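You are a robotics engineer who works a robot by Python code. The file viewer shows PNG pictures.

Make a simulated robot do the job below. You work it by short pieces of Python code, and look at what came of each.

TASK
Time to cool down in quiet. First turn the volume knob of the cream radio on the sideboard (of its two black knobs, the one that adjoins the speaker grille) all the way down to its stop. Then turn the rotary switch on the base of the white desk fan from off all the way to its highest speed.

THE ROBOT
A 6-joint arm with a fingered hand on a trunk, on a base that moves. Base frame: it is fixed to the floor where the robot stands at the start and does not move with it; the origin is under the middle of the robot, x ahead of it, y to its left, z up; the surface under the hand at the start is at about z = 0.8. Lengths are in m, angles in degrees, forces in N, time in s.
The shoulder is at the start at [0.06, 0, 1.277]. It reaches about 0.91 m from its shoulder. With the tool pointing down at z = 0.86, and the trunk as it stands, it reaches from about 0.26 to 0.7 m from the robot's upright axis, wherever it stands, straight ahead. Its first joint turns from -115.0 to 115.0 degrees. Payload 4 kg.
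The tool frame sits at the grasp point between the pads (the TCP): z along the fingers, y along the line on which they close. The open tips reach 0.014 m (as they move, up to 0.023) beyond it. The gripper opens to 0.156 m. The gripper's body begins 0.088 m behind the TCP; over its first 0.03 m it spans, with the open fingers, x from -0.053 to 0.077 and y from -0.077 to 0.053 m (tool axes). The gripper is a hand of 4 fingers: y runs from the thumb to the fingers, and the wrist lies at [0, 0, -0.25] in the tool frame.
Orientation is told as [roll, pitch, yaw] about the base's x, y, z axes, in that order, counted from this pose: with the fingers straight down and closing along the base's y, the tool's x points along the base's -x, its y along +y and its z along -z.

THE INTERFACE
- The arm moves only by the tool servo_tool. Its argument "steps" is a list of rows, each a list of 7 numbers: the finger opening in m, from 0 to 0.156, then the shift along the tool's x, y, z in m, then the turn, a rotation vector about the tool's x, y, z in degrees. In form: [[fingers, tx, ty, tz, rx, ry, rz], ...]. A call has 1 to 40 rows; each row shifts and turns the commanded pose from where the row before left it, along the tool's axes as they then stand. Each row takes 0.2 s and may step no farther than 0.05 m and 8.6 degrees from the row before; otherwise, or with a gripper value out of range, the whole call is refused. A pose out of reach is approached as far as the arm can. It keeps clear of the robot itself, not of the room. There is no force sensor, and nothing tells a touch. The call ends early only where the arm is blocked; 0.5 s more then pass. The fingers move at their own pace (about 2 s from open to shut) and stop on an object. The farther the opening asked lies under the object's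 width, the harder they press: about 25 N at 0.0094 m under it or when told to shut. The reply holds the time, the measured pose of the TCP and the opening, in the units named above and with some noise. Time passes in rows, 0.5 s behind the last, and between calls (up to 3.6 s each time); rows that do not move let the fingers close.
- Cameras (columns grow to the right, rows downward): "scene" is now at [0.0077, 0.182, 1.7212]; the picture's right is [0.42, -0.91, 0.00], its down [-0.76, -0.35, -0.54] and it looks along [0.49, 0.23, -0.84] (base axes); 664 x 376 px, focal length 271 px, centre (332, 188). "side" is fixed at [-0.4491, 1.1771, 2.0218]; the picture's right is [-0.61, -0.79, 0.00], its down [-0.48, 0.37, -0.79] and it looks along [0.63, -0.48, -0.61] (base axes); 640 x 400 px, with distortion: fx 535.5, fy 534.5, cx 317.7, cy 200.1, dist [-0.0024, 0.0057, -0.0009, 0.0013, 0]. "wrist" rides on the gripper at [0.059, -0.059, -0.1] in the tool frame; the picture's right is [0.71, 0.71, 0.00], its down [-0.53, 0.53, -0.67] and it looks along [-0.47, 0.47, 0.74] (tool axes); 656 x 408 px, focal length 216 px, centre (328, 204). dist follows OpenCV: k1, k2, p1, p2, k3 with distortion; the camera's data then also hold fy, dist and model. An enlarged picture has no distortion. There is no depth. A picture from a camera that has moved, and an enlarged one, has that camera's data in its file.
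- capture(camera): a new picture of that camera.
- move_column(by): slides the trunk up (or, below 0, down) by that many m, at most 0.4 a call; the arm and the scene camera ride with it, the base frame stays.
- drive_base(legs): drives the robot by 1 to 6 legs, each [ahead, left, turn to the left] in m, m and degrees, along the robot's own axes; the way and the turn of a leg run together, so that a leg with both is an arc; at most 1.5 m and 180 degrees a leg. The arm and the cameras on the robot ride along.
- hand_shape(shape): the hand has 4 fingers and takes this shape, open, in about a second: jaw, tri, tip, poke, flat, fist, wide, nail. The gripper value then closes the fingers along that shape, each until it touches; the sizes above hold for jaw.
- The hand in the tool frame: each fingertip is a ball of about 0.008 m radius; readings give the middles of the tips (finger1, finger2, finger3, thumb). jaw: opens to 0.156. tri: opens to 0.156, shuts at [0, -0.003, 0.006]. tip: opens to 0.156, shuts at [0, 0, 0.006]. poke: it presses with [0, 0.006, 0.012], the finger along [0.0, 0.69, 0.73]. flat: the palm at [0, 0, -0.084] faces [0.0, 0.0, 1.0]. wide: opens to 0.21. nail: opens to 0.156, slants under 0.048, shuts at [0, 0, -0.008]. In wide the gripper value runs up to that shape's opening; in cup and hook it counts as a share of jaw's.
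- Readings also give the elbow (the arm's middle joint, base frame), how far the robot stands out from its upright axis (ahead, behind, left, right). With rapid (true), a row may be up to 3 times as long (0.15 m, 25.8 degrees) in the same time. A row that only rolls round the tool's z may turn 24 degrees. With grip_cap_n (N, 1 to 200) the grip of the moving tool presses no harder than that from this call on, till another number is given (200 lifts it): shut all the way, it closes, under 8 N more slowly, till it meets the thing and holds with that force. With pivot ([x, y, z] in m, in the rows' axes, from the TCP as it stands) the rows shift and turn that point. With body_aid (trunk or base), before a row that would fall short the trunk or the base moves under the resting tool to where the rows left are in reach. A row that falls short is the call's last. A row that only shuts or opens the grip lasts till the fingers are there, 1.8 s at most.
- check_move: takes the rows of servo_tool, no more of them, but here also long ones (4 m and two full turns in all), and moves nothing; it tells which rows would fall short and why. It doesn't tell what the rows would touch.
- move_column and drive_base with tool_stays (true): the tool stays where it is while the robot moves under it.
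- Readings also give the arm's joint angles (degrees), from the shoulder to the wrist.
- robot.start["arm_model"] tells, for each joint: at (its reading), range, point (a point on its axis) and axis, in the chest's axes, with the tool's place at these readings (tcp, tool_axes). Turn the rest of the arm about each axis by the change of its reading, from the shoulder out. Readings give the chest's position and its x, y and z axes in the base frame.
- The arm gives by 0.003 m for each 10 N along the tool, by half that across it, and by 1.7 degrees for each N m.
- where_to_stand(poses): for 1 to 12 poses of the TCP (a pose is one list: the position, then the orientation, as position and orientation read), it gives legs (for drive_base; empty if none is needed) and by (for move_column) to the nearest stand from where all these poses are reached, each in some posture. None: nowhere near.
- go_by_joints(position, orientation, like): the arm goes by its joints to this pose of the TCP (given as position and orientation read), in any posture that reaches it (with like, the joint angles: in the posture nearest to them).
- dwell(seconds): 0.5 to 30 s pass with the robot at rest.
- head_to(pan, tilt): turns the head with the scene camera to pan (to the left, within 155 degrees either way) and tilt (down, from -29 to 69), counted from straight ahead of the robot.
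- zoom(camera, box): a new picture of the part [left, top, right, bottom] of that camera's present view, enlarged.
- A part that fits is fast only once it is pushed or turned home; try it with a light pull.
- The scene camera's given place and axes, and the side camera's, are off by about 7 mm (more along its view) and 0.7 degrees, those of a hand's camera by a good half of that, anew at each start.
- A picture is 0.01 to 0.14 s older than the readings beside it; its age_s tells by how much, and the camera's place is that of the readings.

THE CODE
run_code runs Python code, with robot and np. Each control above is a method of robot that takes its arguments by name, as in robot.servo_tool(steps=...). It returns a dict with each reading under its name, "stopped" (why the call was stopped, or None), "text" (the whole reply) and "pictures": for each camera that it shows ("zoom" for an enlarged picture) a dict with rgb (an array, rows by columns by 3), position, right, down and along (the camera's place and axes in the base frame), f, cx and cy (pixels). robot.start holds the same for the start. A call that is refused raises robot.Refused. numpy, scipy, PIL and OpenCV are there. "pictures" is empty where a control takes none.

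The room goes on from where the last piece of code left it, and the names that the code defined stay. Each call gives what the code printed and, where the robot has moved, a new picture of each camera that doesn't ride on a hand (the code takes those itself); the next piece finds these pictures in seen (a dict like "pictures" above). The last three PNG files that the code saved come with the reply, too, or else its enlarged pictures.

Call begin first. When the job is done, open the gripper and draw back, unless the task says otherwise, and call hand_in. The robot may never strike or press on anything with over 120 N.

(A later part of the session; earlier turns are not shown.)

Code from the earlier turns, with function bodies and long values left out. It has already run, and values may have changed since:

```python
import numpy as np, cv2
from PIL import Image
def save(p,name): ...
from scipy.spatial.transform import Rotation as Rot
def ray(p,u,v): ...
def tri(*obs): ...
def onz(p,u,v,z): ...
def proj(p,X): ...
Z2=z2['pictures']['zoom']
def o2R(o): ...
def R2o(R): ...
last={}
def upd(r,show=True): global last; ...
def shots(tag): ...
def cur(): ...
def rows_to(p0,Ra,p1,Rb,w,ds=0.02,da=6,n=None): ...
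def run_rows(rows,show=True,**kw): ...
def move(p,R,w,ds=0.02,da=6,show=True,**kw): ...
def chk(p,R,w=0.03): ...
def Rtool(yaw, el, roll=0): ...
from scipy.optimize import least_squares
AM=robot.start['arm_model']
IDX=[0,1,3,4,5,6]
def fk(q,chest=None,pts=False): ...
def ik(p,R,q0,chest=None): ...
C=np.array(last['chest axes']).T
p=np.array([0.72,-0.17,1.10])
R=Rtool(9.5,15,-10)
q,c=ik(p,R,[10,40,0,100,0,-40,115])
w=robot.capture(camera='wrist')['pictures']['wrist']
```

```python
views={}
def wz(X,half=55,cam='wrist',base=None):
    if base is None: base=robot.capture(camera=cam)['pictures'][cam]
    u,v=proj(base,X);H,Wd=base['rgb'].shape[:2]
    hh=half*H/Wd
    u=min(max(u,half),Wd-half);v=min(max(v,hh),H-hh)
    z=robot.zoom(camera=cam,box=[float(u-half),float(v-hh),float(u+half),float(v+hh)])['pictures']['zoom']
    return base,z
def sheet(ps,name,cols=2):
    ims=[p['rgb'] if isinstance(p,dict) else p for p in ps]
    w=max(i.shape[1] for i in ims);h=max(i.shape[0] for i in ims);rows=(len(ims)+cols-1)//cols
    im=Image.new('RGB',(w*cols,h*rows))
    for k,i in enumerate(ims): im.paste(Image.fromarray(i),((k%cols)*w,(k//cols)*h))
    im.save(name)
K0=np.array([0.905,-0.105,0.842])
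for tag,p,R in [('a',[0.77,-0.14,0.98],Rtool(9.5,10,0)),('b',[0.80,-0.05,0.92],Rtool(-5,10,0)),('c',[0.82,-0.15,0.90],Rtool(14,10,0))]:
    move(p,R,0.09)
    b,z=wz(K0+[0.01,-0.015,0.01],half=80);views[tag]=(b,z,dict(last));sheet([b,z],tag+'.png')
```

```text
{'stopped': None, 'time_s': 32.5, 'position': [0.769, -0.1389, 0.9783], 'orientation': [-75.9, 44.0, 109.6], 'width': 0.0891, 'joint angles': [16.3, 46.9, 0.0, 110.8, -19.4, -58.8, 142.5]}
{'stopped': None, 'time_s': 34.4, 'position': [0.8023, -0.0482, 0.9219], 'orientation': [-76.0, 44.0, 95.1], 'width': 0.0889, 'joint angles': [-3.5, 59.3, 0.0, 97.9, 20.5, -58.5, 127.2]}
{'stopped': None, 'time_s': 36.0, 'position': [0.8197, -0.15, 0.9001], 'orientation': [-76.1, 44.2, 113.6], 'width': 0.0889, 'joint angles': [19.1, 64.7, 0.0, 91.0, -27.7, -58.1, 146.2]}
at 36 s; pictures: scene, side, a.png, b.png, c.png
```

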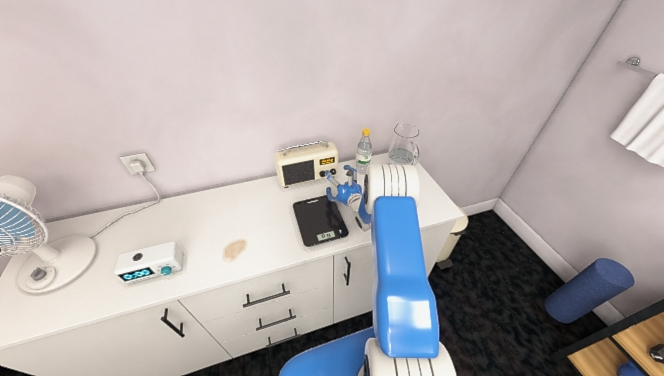

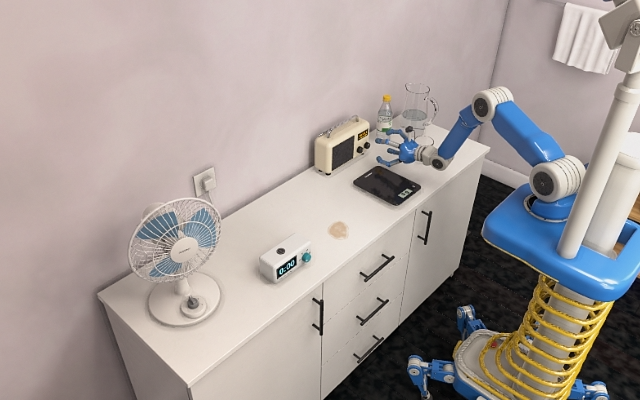

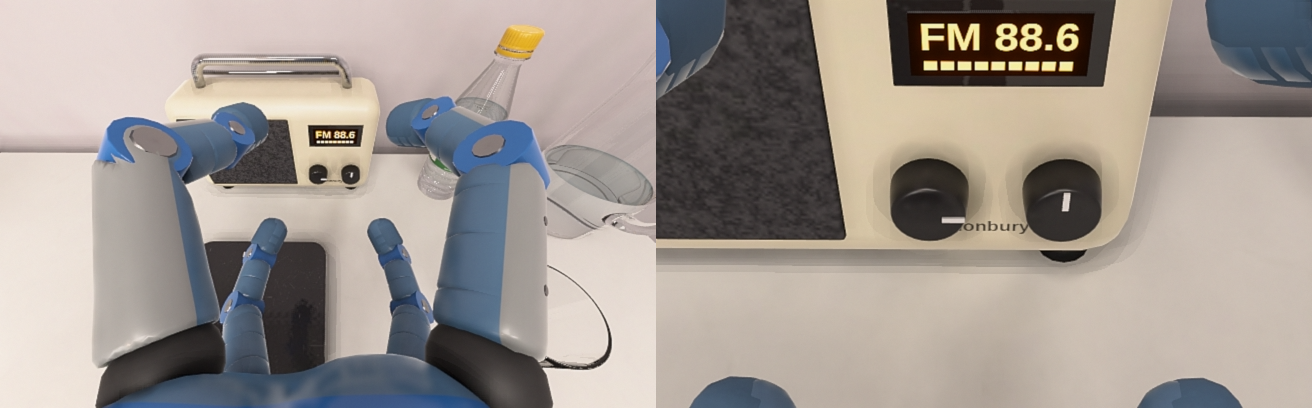

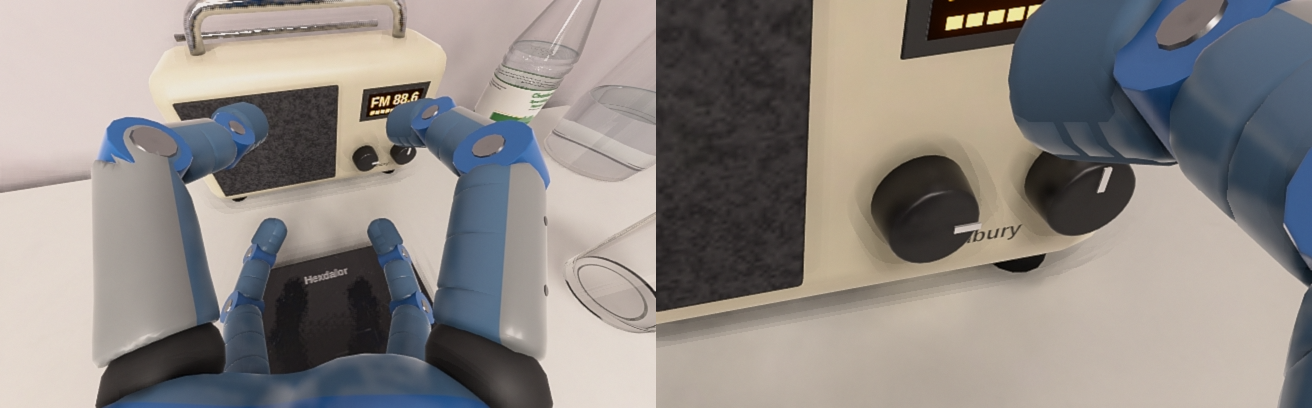

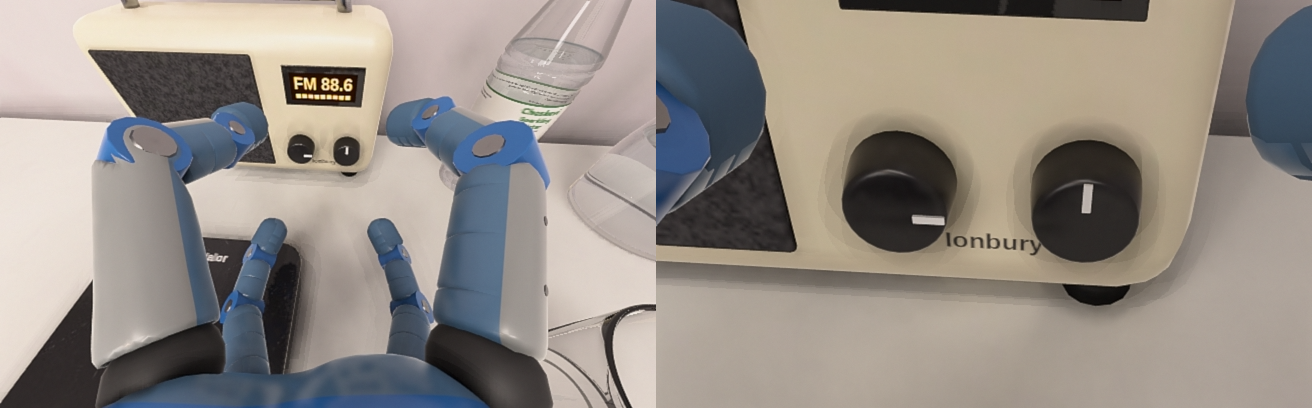

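```python
A,B,Cc=[views[k][1] for k in 'abc'];Aw,Bw,Cw=[views[k][0] for k in 'abc']
o=656
pts={'vol_in':[(942,220),(954,230),(912,219)],'vol_out':[(965,220),(979,227),(944,221)],
'tune_in':[(1065,211),(1100,192),(1086,213)],'tune_out':[(1067,193),(1109,167),(1088,184)],
'grilleBR':[(846,239),(803,285),(797,252)],'dispBL':[(894,85),(901,59),(840,9)]}
P3={}
for k,v in pts.items():
    P3[k],e=tri(*[(c,u-o,w) for c,(u,w) in zip((A,B,Cc),v)]);print(k,P3[k],e)
print('grilleTR',tri((Aw,288,120),(Bw,337,86),(Cw,251,57)))
print('grilleTL',tri((Bw,172,104),(Cw,89,50)))
print('dispBR',tri((A,1105-o,86),(Cc,1146-o,21)))
print('foot bottom front',tri((A,1063-o,262),(B,1022-o,272),(Cc,1096-o,305)))
print('scale corner',tri((Aw,323,245),(Cw,293,246)))
# finger joints from the wrist picture, in tool frame
Wt=dict(position=np.array([0.059,-0.059,-0.1]),f=216.4,cx=328,cy=204)
pw=views['c'][0];pl=views['c'][2];Rl=o2R(pl['orientation'])
Wt.update(position=Rl.T@(pw['position']-pl['position']),right=Rl.T@pw['right'],down=Rl.T@pw['down'],along=Rl.T@pw['along']);print(Wt)
def onplane(p,u,v,n,d):
    oo,dd=ray(p,u,v);n=np.array(n,float);return (oo+dd*(d-oo@n)/(dd@n)).round(4)
print('tri 0.03: finger1 PIP,DIP',onplane(Wt,421,168,[0,1,0],-0.009),onplane(Wt,374,150,[0,1,0],-0.008),'finger2 PIP, DIP',onplane(Wt,407,288,[1,0,0],0.009),onplane(Wt,383,232,[1,0,0],0.008))
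print('0.09:',onplane(Wt,487,146,[0,1,0],-0.009),onplane(Wt,429,111,[0,1,0],-0.008),pl['fingertips'])
for t in pl['fingertips']: print(proj(Wt,t))
```

```text
vol_in [ 0.8988 -0.107   0.8575] [0.001, 0.0003, 0.0008]
vol_out [ 0.9008 -0.1146  0.8566] [0.0011, 0.0005, 0.0008]
tune_in [ 0.9058 -0.1487  0.862 ] [0.0008, 0.0002, 0.0007]
tune_out [ 0.9058 -0.1486  0.8704] [0.0008, 0.0001, 0.0007]
grilleBR [ 0.9086 -0.0671  0.8302] [0.0011, 0.0004, 0.0007]
dispBL [ 0.9131 -0.0898  0.901 ] [0.0011, 0.0003, 0.0008]
grilleTR (array([ 0.9126, -0.0662,  0.9364]), [0.0012, 0.0004, 0.0009])
grilleTL (array([0.8877, 0.0626, 0.9388]), [0.0004, 0.0004])
dispBR (array([ 0.9223, -0.1561,  0.9022]), [0.0009, 0.0009])
foot bottom front (array([ 0.9397, -0.1496,  0.799 ]), [0.0006, 0.0002, 0.0005])
scale corner (array([ 0.8014, -0.1287,  0.8546]), [0.0008, 0.0008])
{'position': array([ 0.05880888, -0.05737039, -0.10147061]), 'f': 216.4, 'cx': 328, 'cy': 204, 'right': array([0.70594101, 0.70833615, 0.00240566]), 'down': array([-0.52631248,  0.52692226, -0.66728293]), 'along': array([-0.47394064,  0.46975913,  0.74480472])}
tri 0.03: finger1 PIP,DIP [ 0.053  -0.009  -0.0411] [ 0.0394 -0.008  -0.0094] finger2 PIP, DIP [ 0.009   0.0531 -0.0438] [ 0.008   0.0432 -0.0091]
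0.09: [ 0.0694 -0.009  -0.0487] [ 0.0658 -0.008  -0.0126] [[0.0528, 0.0002, 0.006], [0.0005, 0.0531, 0.0064], [-0.0535, 0.0003, 0.0051], [-0.0001, -0.0525, 0.006]]
[400.4 128.8]
[378.6 226.9]
[276.3 228.9]
[253.7 129.1]
at 36 s; pictures: none, as the robot has not moved
```

```python
print('r of text',tri((Bw,346,273),(Cw,226,259)))
n_=np.array([np.cos(np.radians(10)),np.sin(np.radians(10)),0]);t_=np.array([-n_[1],n_[0],0]);u_=np.array([0,0,1.])
for z in [0.81,0.82,0.83]:
    print(z,[ (round(onz(c,u,v,z)@n_,3),round(onz(c,u,v,z)@t_,3)) for c,u,v in [(Aw,290,241),(Bw,320,256),(Cw,240,239),(Aw,327,290),(Cw,297,290)]])
print({k:(round(v@n_,4),round(v@t_,4),v[2]) for k,v in P3.items()})
z=robot.zoom(camera='wrist',box=[370,80,500,165])['pictures']['zoom'];F1=z
z=robot.zoom(camera='wrist',box=[240,200,420,312])['pictures']['zoom'];F2=z
b,z=wz([0.8,-0.13,0.87],half=55,cam='side');F3=z
b,z=wz([0.85,-0.13,0.87],half=55,cam='scene');F4=z
sheet([F1,F2,F3,F4],'a.png')
```

```text
r of text (array([ 0.7917, -0.0651,  0.8191]), [0.0007, 0.0007])
0.81 [(np.float64(0.795), np.float64(-0.219)), (np.float64(0.795), np.float64(-0.182)), (np.float64(0.794), np.float64(-0.203)), (np.float64(0.729), np.float64(-0.27)), (np.float64(0.75), np.float64(-0.267))]
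0.82 [(np.float64(0.79), np.float64(-0.221)), (np.float64(0.79), np.float64(-0.182)), (np.float64(0.789), np.float64(-0.208)), (np.float64(0.726), np.float64(-0.27)), (np.float64(0.747), np.float64(-0.268))]
0.83 [(np.float64(0.784), np.float64(-0.223)), (np.float64(0.786), np.float64(-0.181)), (np.float64(0.784), np.float64(-0.213)), (np.float64(0.724), np.float64(-0.27)), (np.float64(0.744), np.float64(-0.27))]
{'vol_in': (np.float64(0.8666), np.float64(-0.2614), np.float64(0.8575)), 'vol_out': (np.float64(0.8672), np.float64(-0.2693), np.float64(0.8566)), 'tune_in': (np.float64(0.8662), np.float64(-0.3037), np.float64(0.862)), 'tune_out': (np.float64(0.8662), np.float64(-0.3036), np.float64(0.8704)), 'grilleBR': (np.float64(0.8831), np.float64(-0.2239), np.float64(0.8302)), 'dispBL': (np.float64(0.8836), np.float64(-0.247), np.float64(0.901))}
at 36 s; pictures: a.png
```

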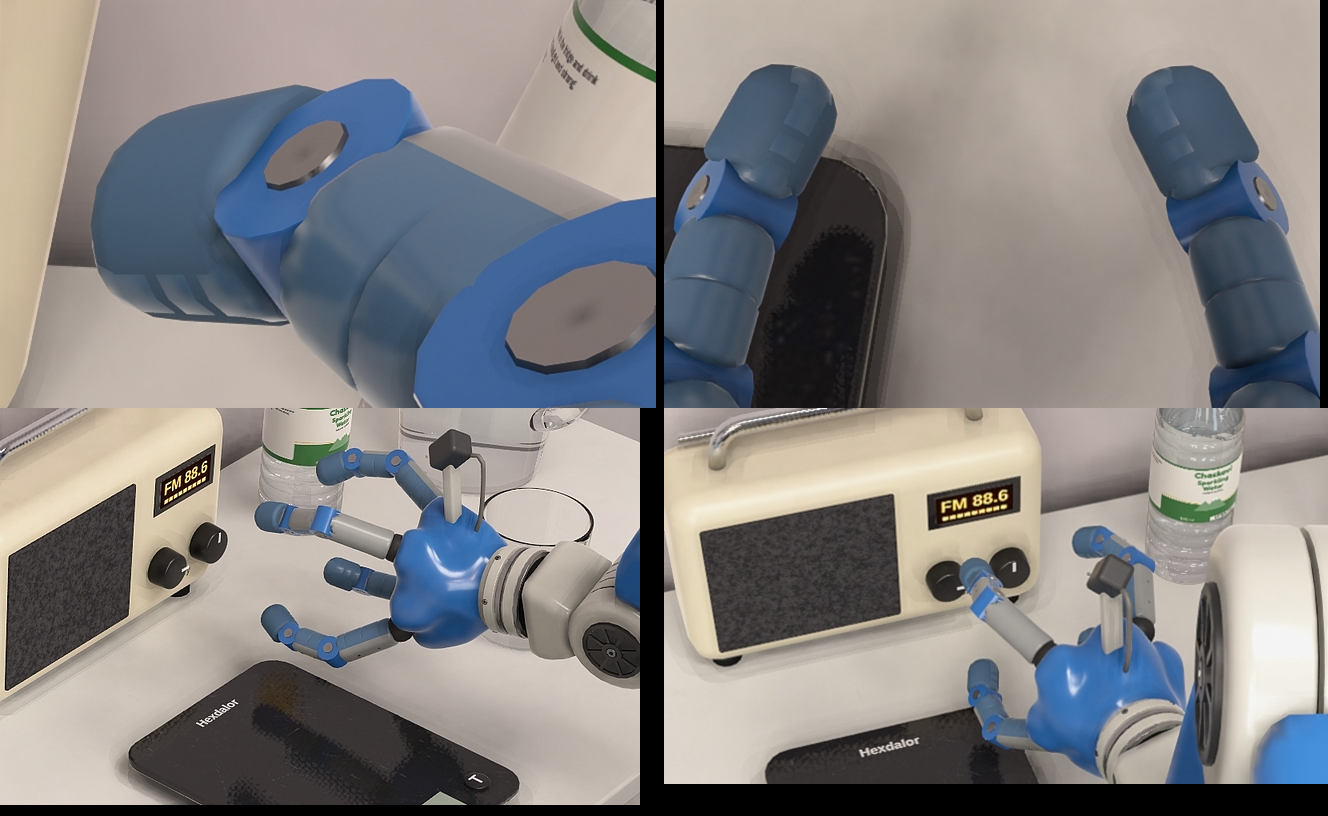

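```python
KV=0.8665*n_-0.2575*t_+0.8578*u_   # centre of the volume knob's front face
KT=KV-0.0462*t_;RK=0.0135;LK=0.0175
def finger_pts(w):
    r=w/2+0.008;s=(r-0.0213)/(0.053-0.0213)
    tip=np.array([r+0.002,0.0045]);dip=np.array([0.041,-0.009])*(1-s)+np.array([0.066,-0.0126])*s
    pip=np.array([0.053,-0.042])*(1-s)+np.array([0.0694,-0.0487])*s;mcp=np.array([0.04,-0.09])
    out=[]
    for a,b,rad in [(tip,dip,0.010),(dip,pip,0.0105),(pip,mcp,0.0115),(mcp,np.array([0.036,-0.115]),0.015)]:
        for k in np.linspace(0,1,9): out.append([*(a*(1-k)+b*k),rad])
    out=np.array(out);P=[]
    for d in [(1,0),(0,1),(-1,0),(0,-1)]:
        P.append(np.column_stack([out[:,0]*d[0],out[:,0]*d[1],out[:,1],out[:,2]]))
    return np.array(P)
def dcyl(X,C,ax,R,L):
    d=X-C;a=d@ax;rr=np.linalg.norm(d-a[...,None]*ax,axis=-1)
    dr=rr-R;da=np.maximum(-a,a-L)
    return np.where((dr<0)&(da<0),np.maximum(dr,da),np.hypot(np.maximum(dr,0),np.maximum(da,0)))
def knobpose(phi,el=10,depth=0.005,yaw=0,roll0=0):
    # phi: + = clockwise seen from the front; rigid turn about the knob's axis
    R=Rot.from_rotvec(n_*np.radians(phi)).as_matrix()@Rtool(10+yaw,el,roll0)
    return KV+n_*depth-R@np.array([0,0,0.006]),R
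def clear(p,R,w):
    F=finger_pts(w);X=p+F[...,:3]@R.T;rad=F[...,3]
    tune=(dcyl(X,KT,n_,RK,LK)-rad).min()
    face=((KV@n_+LK)-X@n_-rad).min();table=(X[...,2]-rad-0.80).min()
    sc=(np.sqrt(np.maximum(X@n_-0.79,0)**2+np.maximum(-0.269-X@t_,0)**2+np.maximum(X[...,2]-0.82,0)**2)-rad).min()
    return np.round(np.array([tune,face,table,sc])*1000,1)
for el,depth,yaw in [(10,0.005,0),(12,0.004,0),(10,0.004,-5)]:
    print(el,depth,yaw)
    for phi in [30,25,20,15,0,-15,-20,-25,-30]:
        p,R=knobpose(phi,el,depth,yaw);print('  ',phi,clear(p,R,0.027),clear(p,R,0.036))
```

```text
10 0.005 0
   30 [-7.7  1.1  2.7 -2. ] [-9.4  0.5  0.6 -2.4]
   25 [-5.3  1.1  4.5  1. ] [-6.2  0.5  2.5  0.7]
   20 [-2.2  1.1  6.5  4.1] [-2.8  0.5  4.6  3.9]
   15 [1.  1.1 8.9 7.3] [0.5 0.5 7.1 7.2]
   0 [ 9.   1.1 17.7  7. ] [ 8.7  0.5 16.2  6.2]
   -15 [ 2.3  1.1  8.9 -0.3] [ 1.1  0.5  7.1 -1.4]
   -20 [ 0.4  1.1  6.5 -2.3] [-1.2  0.5  4.6 -3.4]
   -25 [-1.2  1.1  4.5 -3.9] [-3.1  0.5  2.5 -5.1]
   -30 [-2.5  1.1  2.7 -5.1] [-4.5  0.5  0.6 -6.3]
12 0.004 0
   30 [-7.6  1.5  4.4 -0.5] [-9.4  0.9  2.3 -0.9]
   25 [-5.1  1.5  6.2  2.7] [-6.1  0.9  4.2  2.4]
   20 [-2.1  1.5  8.3  5.8] [-2.7  0.9  6.4  5.6]
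   15 [ 1.1  1.5 10.8  9. ] [0.6 0.9 9.  8.9]
   0 [ 9.3  1.5 19.6  8.7] [ 8.9  0.9 18.1  7.6]
   -15 [ 3.   1.5 10.8  1.5] [1.7 0.9 9.  0.5]
   -20 [ 1.2  1.5  8.3 -0.7] [-0.3  0.9  6.4 -1.7]
   -25 [-0.2  1.5  6.2 -2.6] [-2.   0.9  4.2 -3.8]
   -30 [-1.2  1.5  4.4 -4.3] [-3.4  0.9  2.3 -5.5]
10 0.004 -5
   30 [-5.4  0.6  5.1 -3.8] [-7.3 -0.2  3.1 -4.8]
   25 [-3.3  0.6  6.5 -1.9] [-4.9 -0.2  4.6 -2.7]
   20 [-0.8  0.6  8.2  0.5] [-2.  -0.2  6.3 -0.1]
   15 [ 1.9  0.6 10.2  3.1] [ 1.  -0.2  8.4  2.7]
   0 [10.   0.6 17.7  7.7] [ 9.4 -0.2 16.2  6.8]
   -15 [ 4.3  0.6  7.7 -0.8] [ 2.9 -0.2  5.9 -1.6]
   -20 [ 2.6  0.6  5.  -3.5] [ 0.9 -0.2  3.  -4.3]
   -25 [ 1.1  0.6  2.6 -6. ] [-0.9 -0.2  0.5 -6.9]
   -30 [-0.   0.6  0.5 -8.2] [-2.3 -0.2 -1.7 -9.1]
at 36 s; pictures: none, as the robot has not moved
```

```python
def kp(roll,depth,el=12,off=(0,0)):
    R=Rtool(10,el,roll);return KV+n_*depth+t_*off[0]+u_*off[1]-R@np.array([0,0,0.006]),R
p,R=kp(0,-0.06);move(p+[0,0,0.02],R,0.04)
p,R=kp(0,-0.025);move(p,R,0.04,ds=0.01)
def circ(C,r,ax1=t_,ax2=u_,n=36): return [C+r*(np.cos(a)*ax1+np.sin(a)*ax2) for a in np.linspace(0,2*np.pi,n,endpoint=False)]
def overlay(p,P,col=(255,0,0),img=None):
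    im=p['rgb'].copy() if img is None else img
    for X in P:
        u,v=proj(p,X)
        if abs(u)<5000 and abs(v)<5000: cv2.circle(im,(int(round(u)),int(round(v))),1,col,-1)
    return im
def look(tag='a',ov=True):
    b,z=wz(KV-0.008*t_,half=75)
    im=overlay(z,circ(KV,RK)+circ(KT,RK)+[KV,KT]) if ov else z['rgb']
    if ov: im=overlay(z,circ(KV+n_*LK,RK)+circ(KT+n_*LK,RK),(0,255,0),im)
    _,s=wz(KV-0.03*n_,half=54,cam='side');_,h=wz(KV-0.02*n_,half=56,cam='scene')
    sheet([b,im,s,h],tag+'.png');views[tag]=(b,z,dict(last),s,h)
look('d');print(last['fingertips'])
```

```text
{'stopped': None, 'time_s': 37.1, 'position': [0.8333, -0.1165, 0.8778], 'orientation': [-73.8, 43.7, 111.8], 'width': 0.0431, 'joint angles': [13.0, 67.5, 0.0, 87.8, -16.8, -54.5, 142.1]}
{'stopped': None, 'time_s': 38.3, 'position': [0.8665, -0.1073, 0.8586], 'orientation': [-72.7, 43.9, 112.0], 'width': 0.0394, 'joint angles': [11.6, 73.7, 0.0, 76.7, -15.6, -48.9, 142.6]}
[[0.0279, -0.0002, 0.006], [-0.0002, 0.0281, 0.0063], [-0.0283, -0.0001, 0.0059], [-0.0008, -0.0281, 0.006]]
at 38 s; pictures: scene, side, d.png
```

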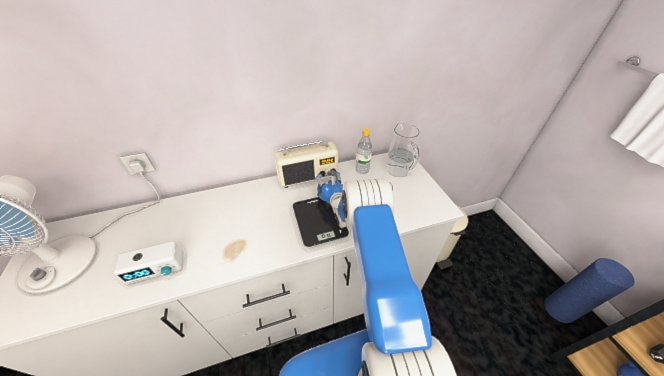

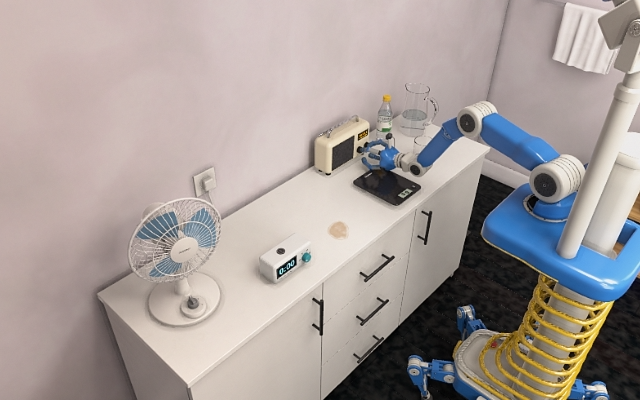

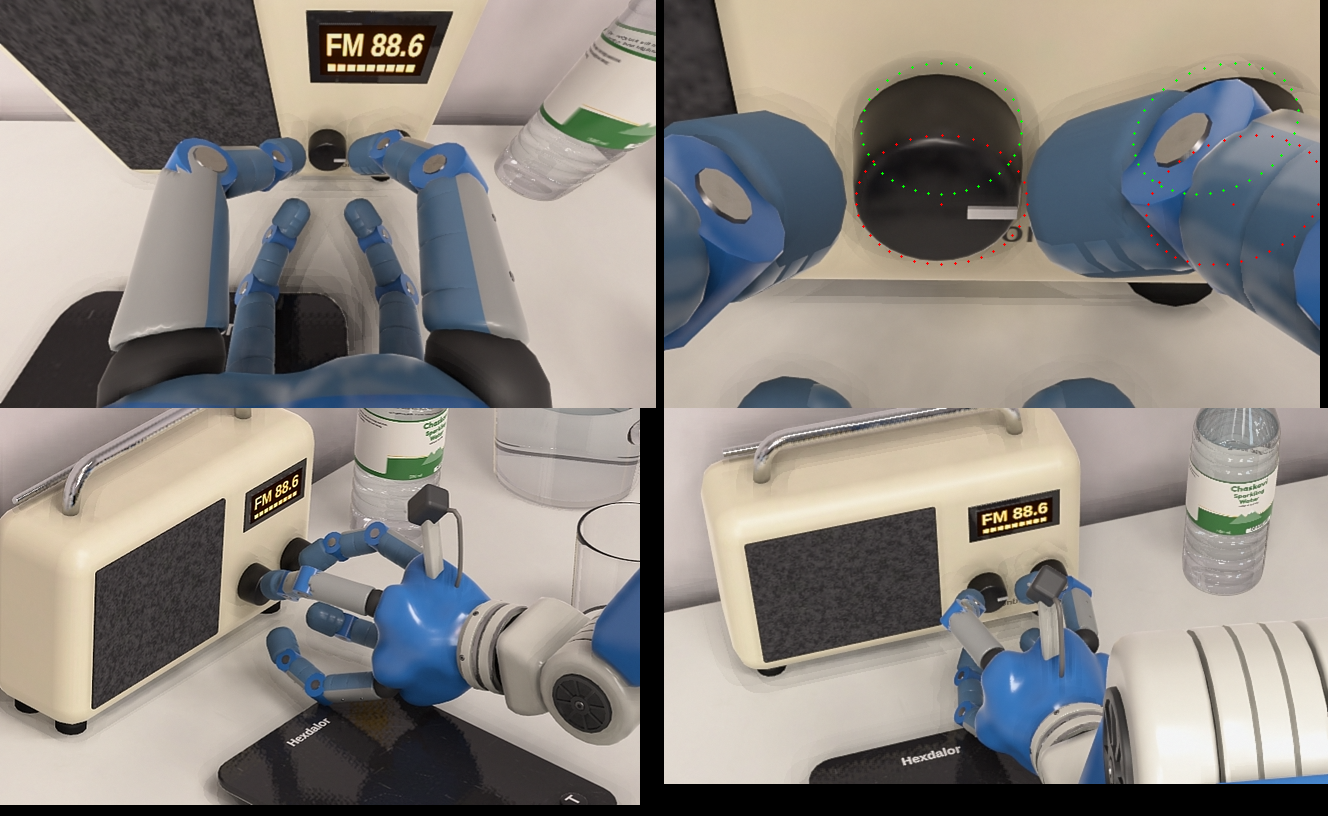

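```python
print(clear(*cur(),0.04))
p,R=kp(0,-0.003);move(p,R,0.04,ds=0.006)
look('e');print(last['fingertips'],clear(*cur(),0.04))
b,z=wz(KV,half=25,cam='side');b,z2=wz(KV,half=25,cam='scene');print(z['f'],z2['f']);sheet([z,z2],'f.png');views['e2']=(z,z2)
```

```text
[20.4 30.3 17.2 -2.8]
{'stopped': None, 'time_s': 39.6, 'position': [0.8896, -0.1055, 0.8604], 'orientation': [-73.3, 43.9, 111.6], 'width': 0.0394, 'joint angles': [11.2, 76.8, 0.0, 69.2, -16.3, -45.0, 144.1]}
[[0.0279, -0.0002, 0.006], [-0.0002, 0.0281, 0.0063], [-0.0283, -0.0001, 0.0059], [-0.0008, -0.0281, 0.006]] [ 9.3  7.4 18.7  5.2]
6805.5 3584.4
at 40 s; pictures: scene, side, e.png, f.png
```

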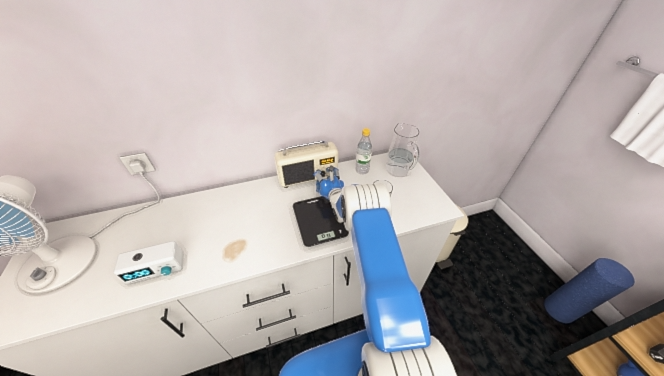

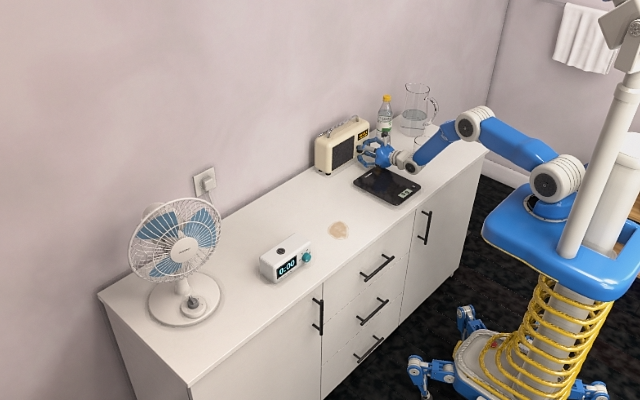

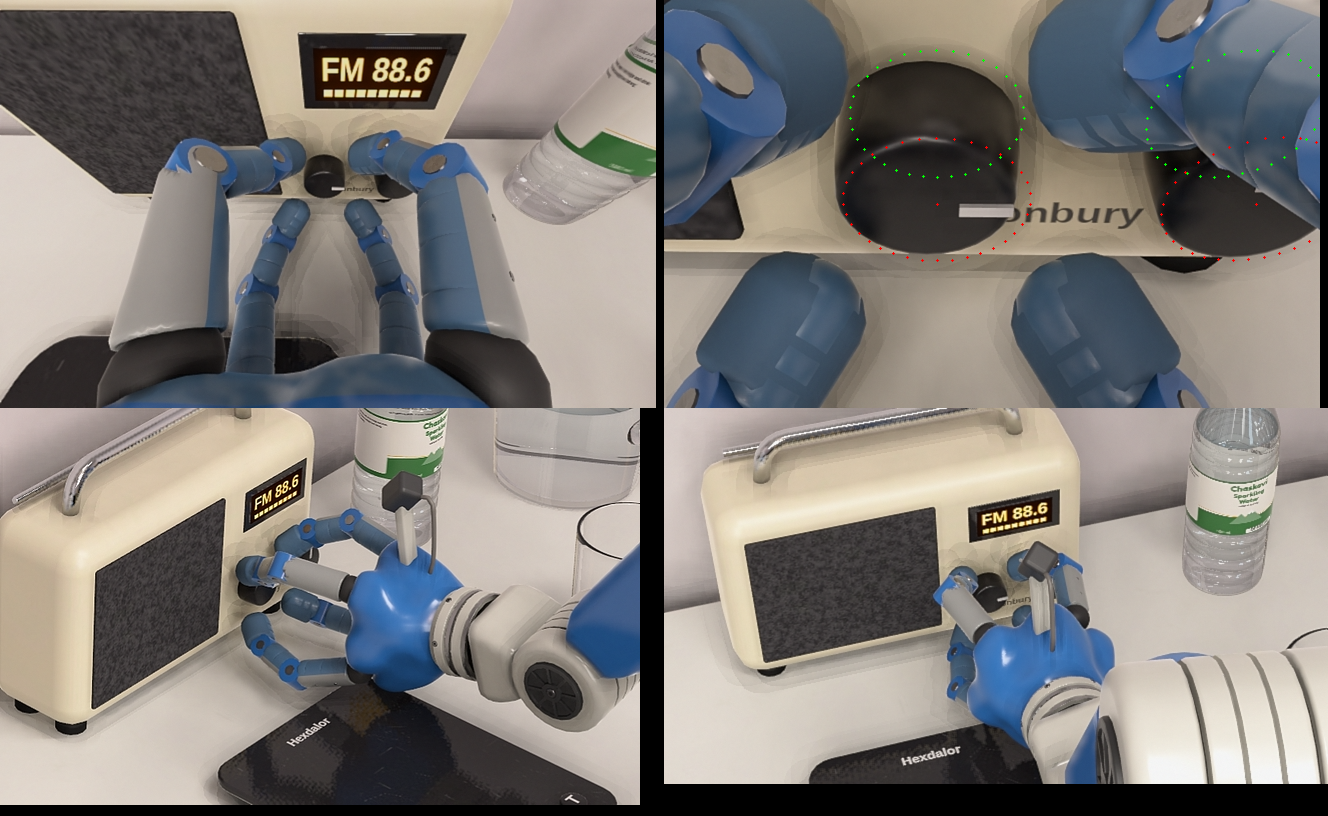

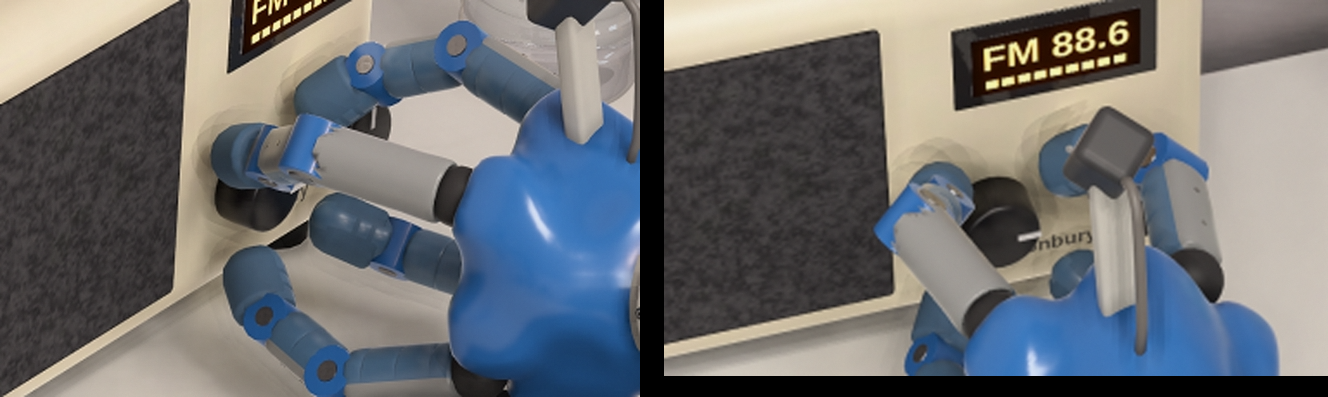

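```python
def avgpose(n=8):
    P=[];Q=[]
    for i in range(n):
        r=upd(robot.dwell(seconds=0.5),False);P.append(r['position']);Q.append(o2R(r['orientation']))
    return np.mean(P,0),Rot.from_matrix(np.array(Q)).mean().as_matrix(),np.std(P,0)
pc,Rc,sd=avgpose();print(pc@n_,pc@t_,pc[2],sd,np.degrees(Rot.from_matrix(Rtool(10,12,0).T@Rc).as_rotvec()))
print('target',kp(0,-0.003)[0]@n_,kp(0,-0.003)[0]@t_,kp(0,-0.003)[0][2])
zs,zh=views['e2']
o_,d_=ray(Z2,398,224);Xk=o_+d_*((KV-o_)@d_);print('knob face in the side zoom',proj(zs,Xk),'model',proj(zs,KV))
tips=[pc+Rc@np.array(v) for v in [(0.03,0,0.0045),(0,0.03,0.0045),(-0.03,0,0.0045),(0,-0.03,0.0045)]]
print([proj(zs,x) for x in tips],'seen (325,96) (340,225) (253,277) (243,155)')
for nm,a in [('n',n_),('t',t_),('u',u_)]: print(nm,'px per mm',(proj(zs,KV+a*0.01)-proj(zs,KV))/10,(proj(views['e'][1],KV+a*0.01)-proj(views['e'][1],KV))/10)
ze=views['e'][1]
print([proj(ze,x) for x in tips],proj(ze,KV))
im=cv2.resize(zs['rgb'][50:350,150:450],None,fx=3,fy=3,interpolation=cv2.INTER_CUBIC);Image.fromarray(im).save('a.png')
im=cv2.resize(Z2['rgb'][160:270,350:460],None,fx=6,fy=6,interpolation=cv2.INTER_CUBIC);Image.fromarray(im).save('b.png')
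z=robot.zoom(camera='wrist',box=[240,125,415,245])['pictures']['zoom'];ZF=z;Image.fromarray(cv2.resize(z['rgb'],None,fx=2,fy=2,interpolation=cv2.INTER_CUBIC)).save('c.png')
```

```text
0.8575456831935923 -0.2583232558584015 0.8604125000000001 [4.33012702e-05 3.30718914e-05 5.99478940e-05] [-0.1697116   0.14027236 -0.10265756]
target 0.8576311143955972 -0.25749999999999995 0.8590474701449066
knob face in the side zoom [270.2 190.6] model [320.3 197.9]
[array([367.4, 111.1]), array([381.8, 231.1]), array([299.3, 284.2]), array([284. , 163.4])] seen (325,96) (340,225) (253,277) (243,155)
n px per mm [-2.46 -1.12] [ 0.01 -5.05]
t px per mm [-1.96  1.25] [-6.92  0.  ]
u px per mm [ 0.16 -2.66] [-0.03 -4.8 ]
[array([447.6,  87.9]), array([415.3, 328.1]), array([142., 328.]), array([109.1,  87.9])] [272.6 203.9]
at 44 s; pictures: scene, side, a.png, b.png, c.png
```

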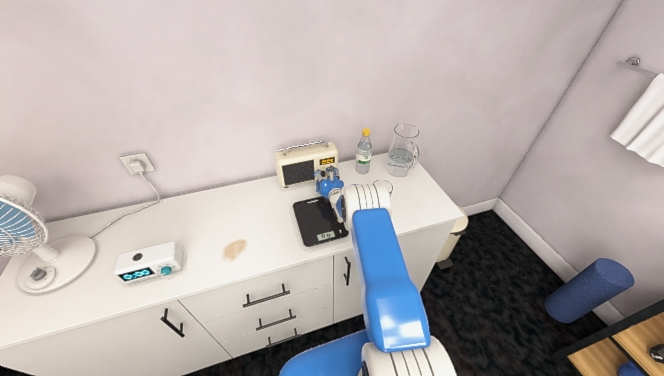

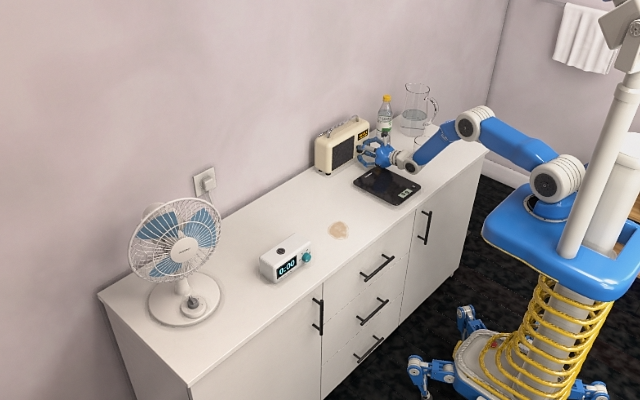

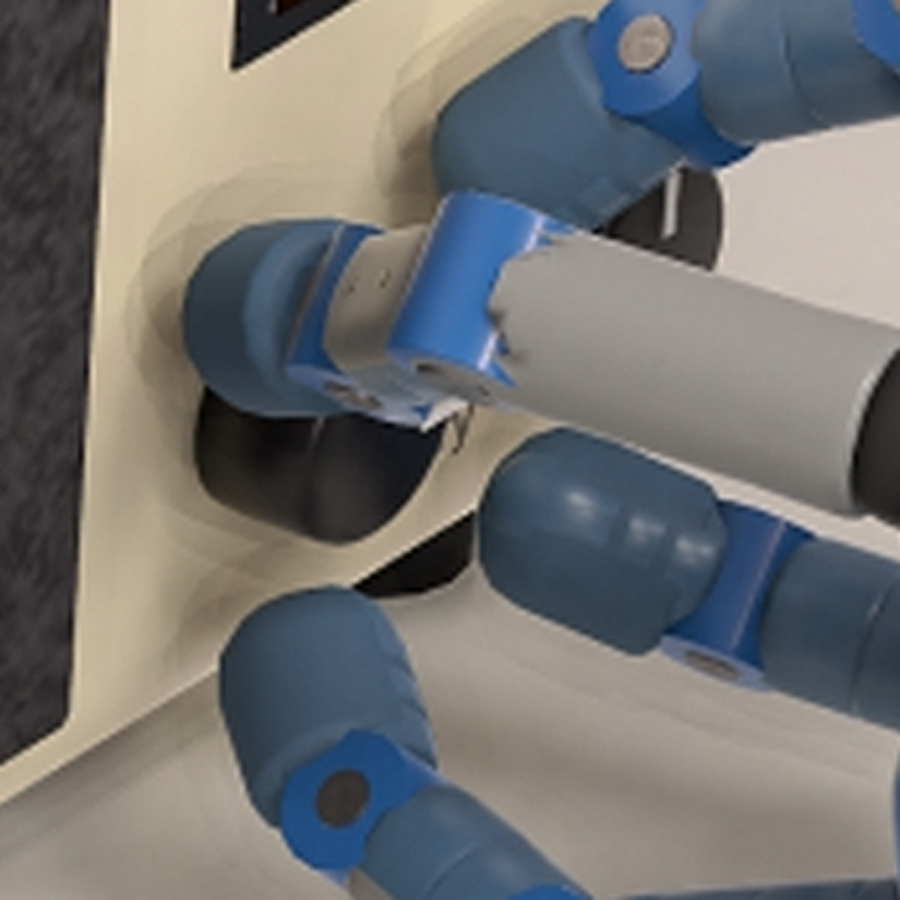

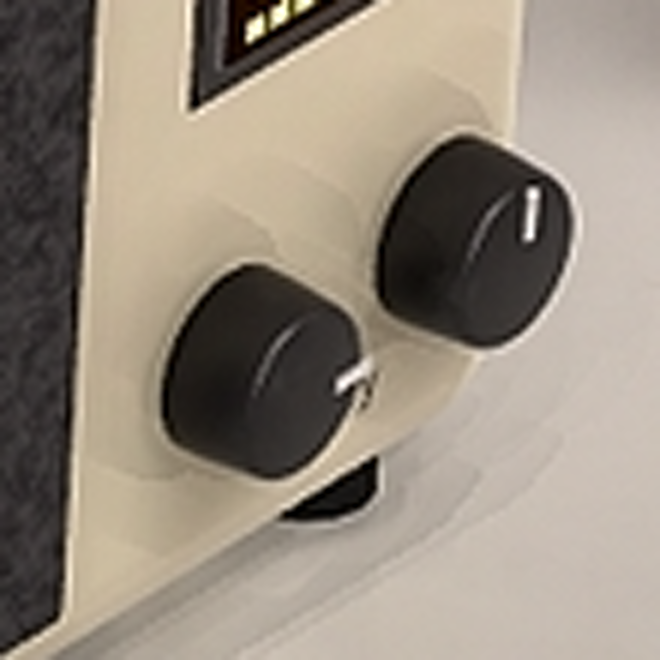

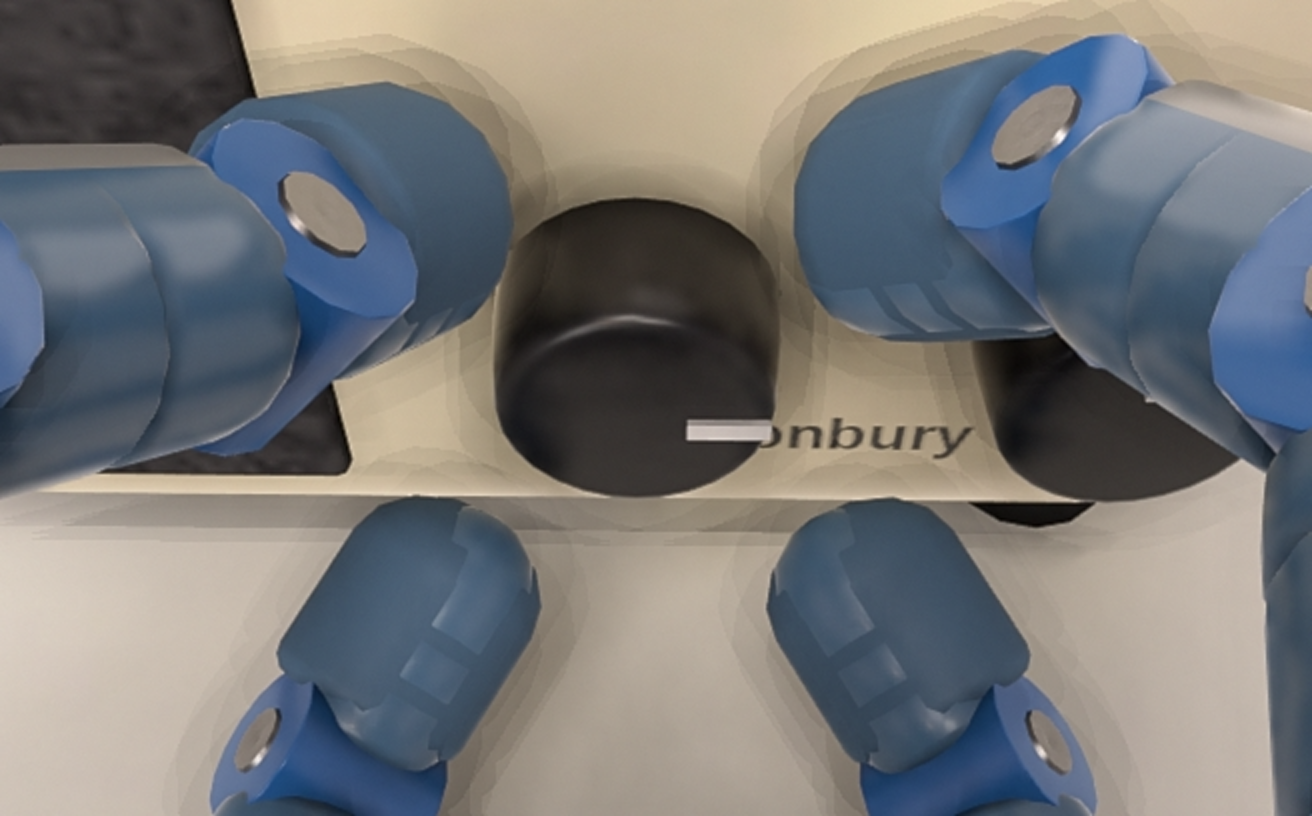

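```python
KV=KV+0.0005*t_-0.0012*u_+0.0003*n_;KT=KV-0.0462*t_;RK=0.0133;LK=0.0165
def err(p,R):
    p0,Ra=cur();d=p-p0;return np.round([d@n_*1000,d@t_*1000,d[2]*1000],1),np.degrees(Rot.from_matrix(Ra.T@R).as_rotvec()).round(1)
def goto(p,R,w,ds=0.005,da=4,it=2,tol=0.0005,**kw):
    r=move(p,R,w,ds=ds,da=da,show=False,**kw)
    for i in range(it):
        if r['stopped']: break
        if np.linalg.norm(cur()[0]-p)<tol and np.abs(err(p,R)[1]).max()<0.5: break
        r=move(p,R,w,ds=ds,da=da,show=False,**kw)
    print('goto err',*err(p,R),r['stopped'],r['width'],r['joint angles']);return r
goto(*kp(0,-0.003),0.036)
goto(*kp(0,0.0035),0.036)
print(last['fingertips'],clear(*cur(),0.036))
look('a')
r=upd(robot.servo_tool(steps=[[0.018,0,0,0,0,0,0]]*3,grip_cap_n=4));print(r['text'])
look('b')
```

```text
goto err [ 0.7  1.  -0.8] [ 0.1 -0.1  0.1] None 0.036 [11.2, 77.1, 0.0, 69.0, -16.2, -45.0, 144.1]
goto err [-0.1 -0.8  0.4] [-0.1 -0.1 -0.2] None 0.0352 [11.0, 78.5, 0.0, 66.2, -16.7, -43.8, 145.0]
[[0.0265, -0.0003, 0.0063], [0.0005, 0.0261, 0.0053], [-0.0261, 0.0, 0.0066], [0.0002, -0.025, 0.0064]] [ 9.8  0.3 16.3  6.1]
{'stopped': None, 'time_s': 48.3, 'position': [0.8972, -0.1023, 0.8568], 'orientation': [-73.6, 43.7, 111.9], 'width': 0.0266, 'joint angles': [10.9, 78.6, 0.0, 65.9, -16.7, -43.6, 144.9]}
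time_s: 48.3
position: [0.8972, -0.1023, 0.8568]
orientation: [-73.6, 43.7, 111.9]
width: 0.0266
shape: jaw
fingertips: [[0.0204, -0.0002, 0.0047], [0.0, 0.0213, 0.0057], [-0.0187, -0.0004, 0.0053], [0.0003, -0.0189, 0.0049]]
joint angles: [10.9, 78.6, 0.0, 65.9, -16.7, -43.6, 144.9]
elbow: [0.4236, -0.1383, 1.1732]
joints allow a turn about the tool's z of: [20.0, -310.0]
trunk travel left (down, up): [-0.702, 0.288]
robot x, y, heading: [0.0525, -0.1409, 9.4]
stands out: [0.859, 0.325, 0.371, 0.372]
chest position: [0.053, -0.1401, 1.1464]
chest axes: [[0.9864, 0.1643, 0.0004], [-0.1643, 0.9864, 0.0], [-0.0004, -0.0001, 1.0]]
head pan, tilt: [-18.1, 45.1]
at 48 s; pictures: scene, side, a.png, b.png
```

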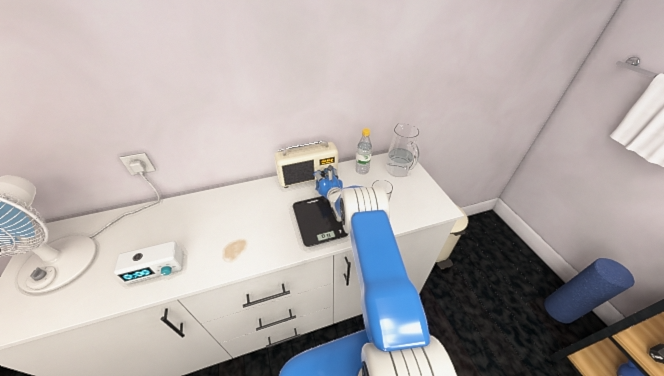

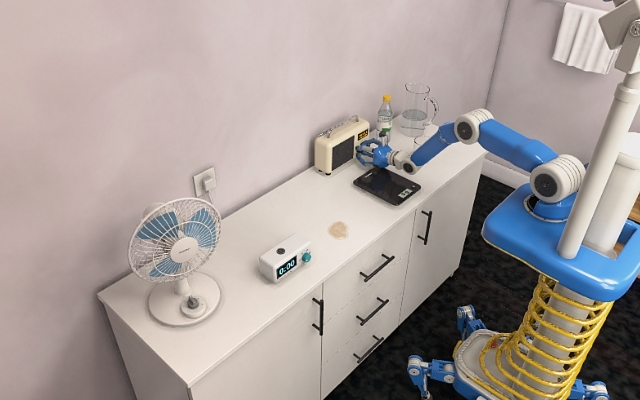

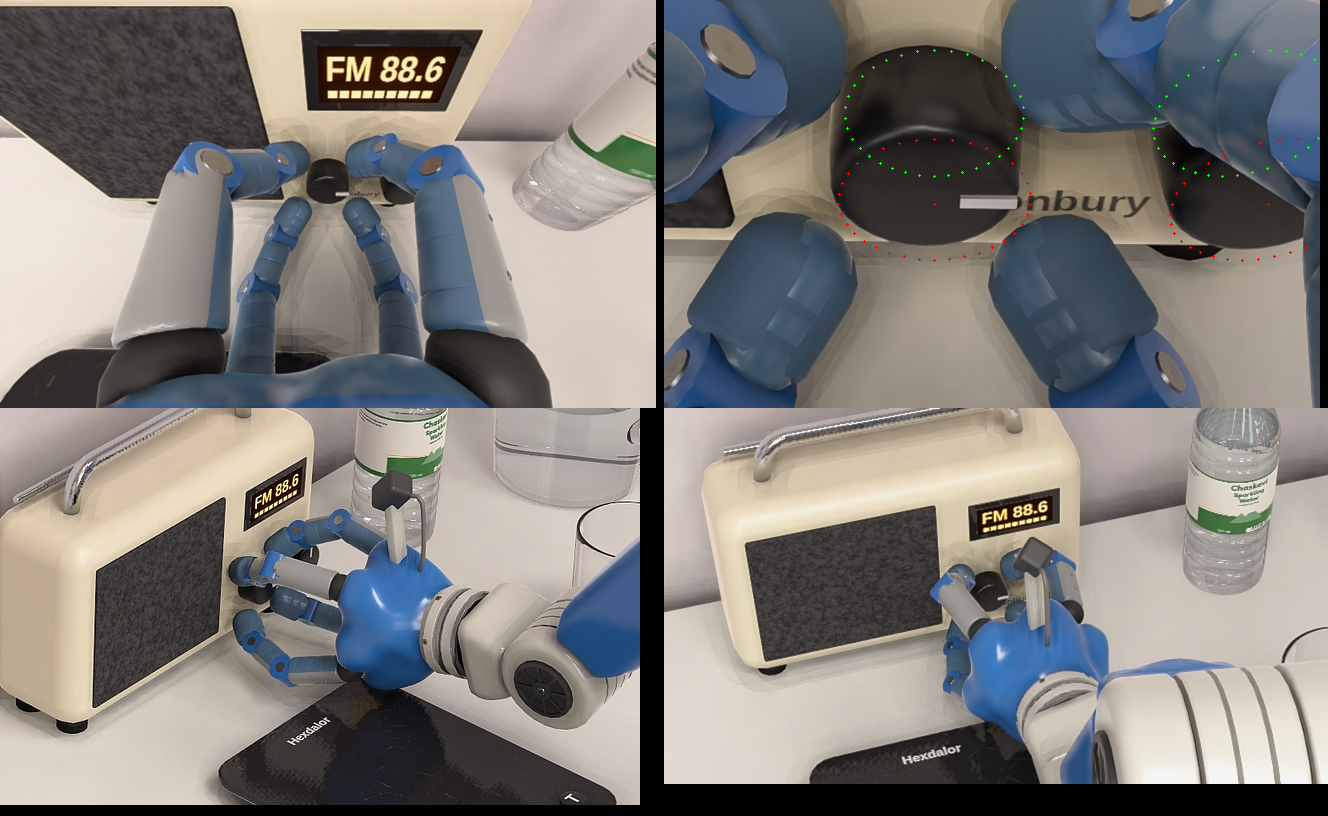

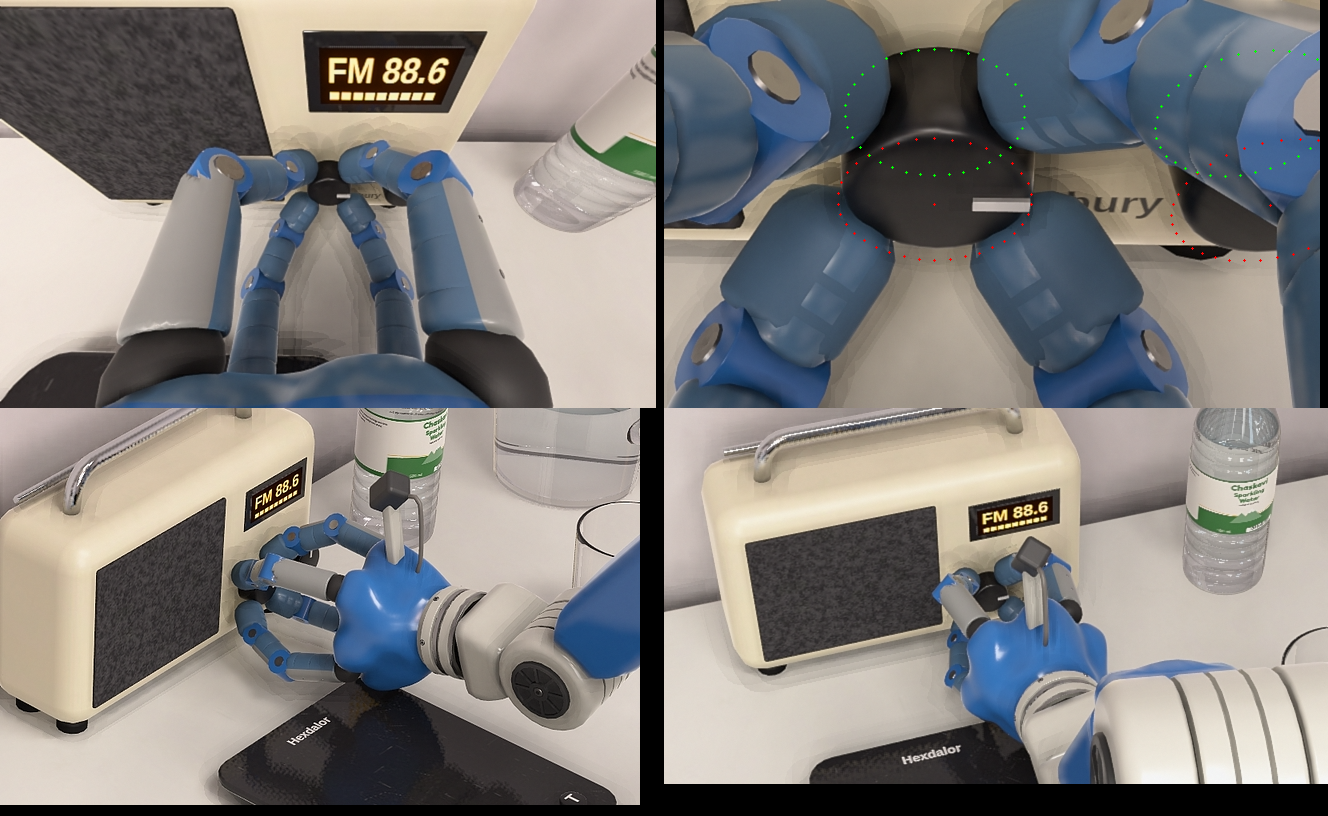

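```python
def rectify(p,C,ex,ey,half=0.02,N=300):
    g=np.linspace(-half,half,N);X=C+g[None,:,None]*ex+g[:,None,None]*ey
    d=X-p['position'];z=d@p['along']
    u=p['cx']+p['f']*(d@p['right'])/z;v=p['cy']+p['f']*(d@p['down'])/z
    return cv2.remap(p['rgb'],u.astype(np.float32),v.astype(np.float32),cv2.INTER_LINEAR)
def pointer(z,C=None):
    C=KV if C is None else C
    im=rectify(z,C,-t_,-u_);g=im.min(2).astype(float)
    yy,xx=np.mgrid[:300,:300];rr=np.hypot(xx-150,yy-150)*0.04/300
    m=((g>135)&(im[...,2].astype(int)-im[...,0]>-22)&(im[...,2].astype(int)-im[...,0]<25)&(rr<0.016)).astype(np.uint8)
    m=cv2.morphologyEx(m,cv2.MORPH_OPEN,np.ones((5,5),np.uint8))
    nl,lab,st,ce=cv2.connectedComponentsWithStats(m)
    best=None
    for i in range(1,nl):
        if 200<st[i,4]<2000 and (best is None or st[i,4]>st[best,4]): best=i
    if best is None: return None,im
    ys,xs=np.nonzero(lab==best);c=np.array([xs.mean(),ys.mean()]);w,v=np.linalg.eigh(np.cov(xs,ys));d=v[:,1]
    if d@(c-150)<0:d=-d
    return round(float(np.degrees(np.arctan2(d[0],-d[1]))),1),im
def meas():
    b,z=wz(KV-0.008*t_,half=75);a,im=pointer(z);return a,b,z,im
print('pointer',meas()[0])
r=upd(robot.servo_tool(steps=[[0.018,0,0,0,0,0,-3]]*4,grip_cap_n=6));print(r['fingertips'])
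a,b,z,im=meas();print('pointer',a);Image.fromarray(im).save('b.png')
look('a',ov=False)
```

```text
pointer 91.5
{'stopped': None, 'time_s': 49.4, 'position': [0.8976, -0.1027, 0.8567], 'orientation': [-68.8, 54.7, 117.8], 'width': 0.0267, 'joint angles': [10.9, 78.5, 0.0, 65.9, -16.8, -43.3, 133.4]}
[[0.0191, 0.0008, 0.0044], [-0.0006, 0.0201, 0.005], [-0.0192, -0.0012, 0.006], [0.0003, -0.0189, 0.0049]]
pointer 81.3
at 50 s; pictures: scene, side, b.png, a.png
```

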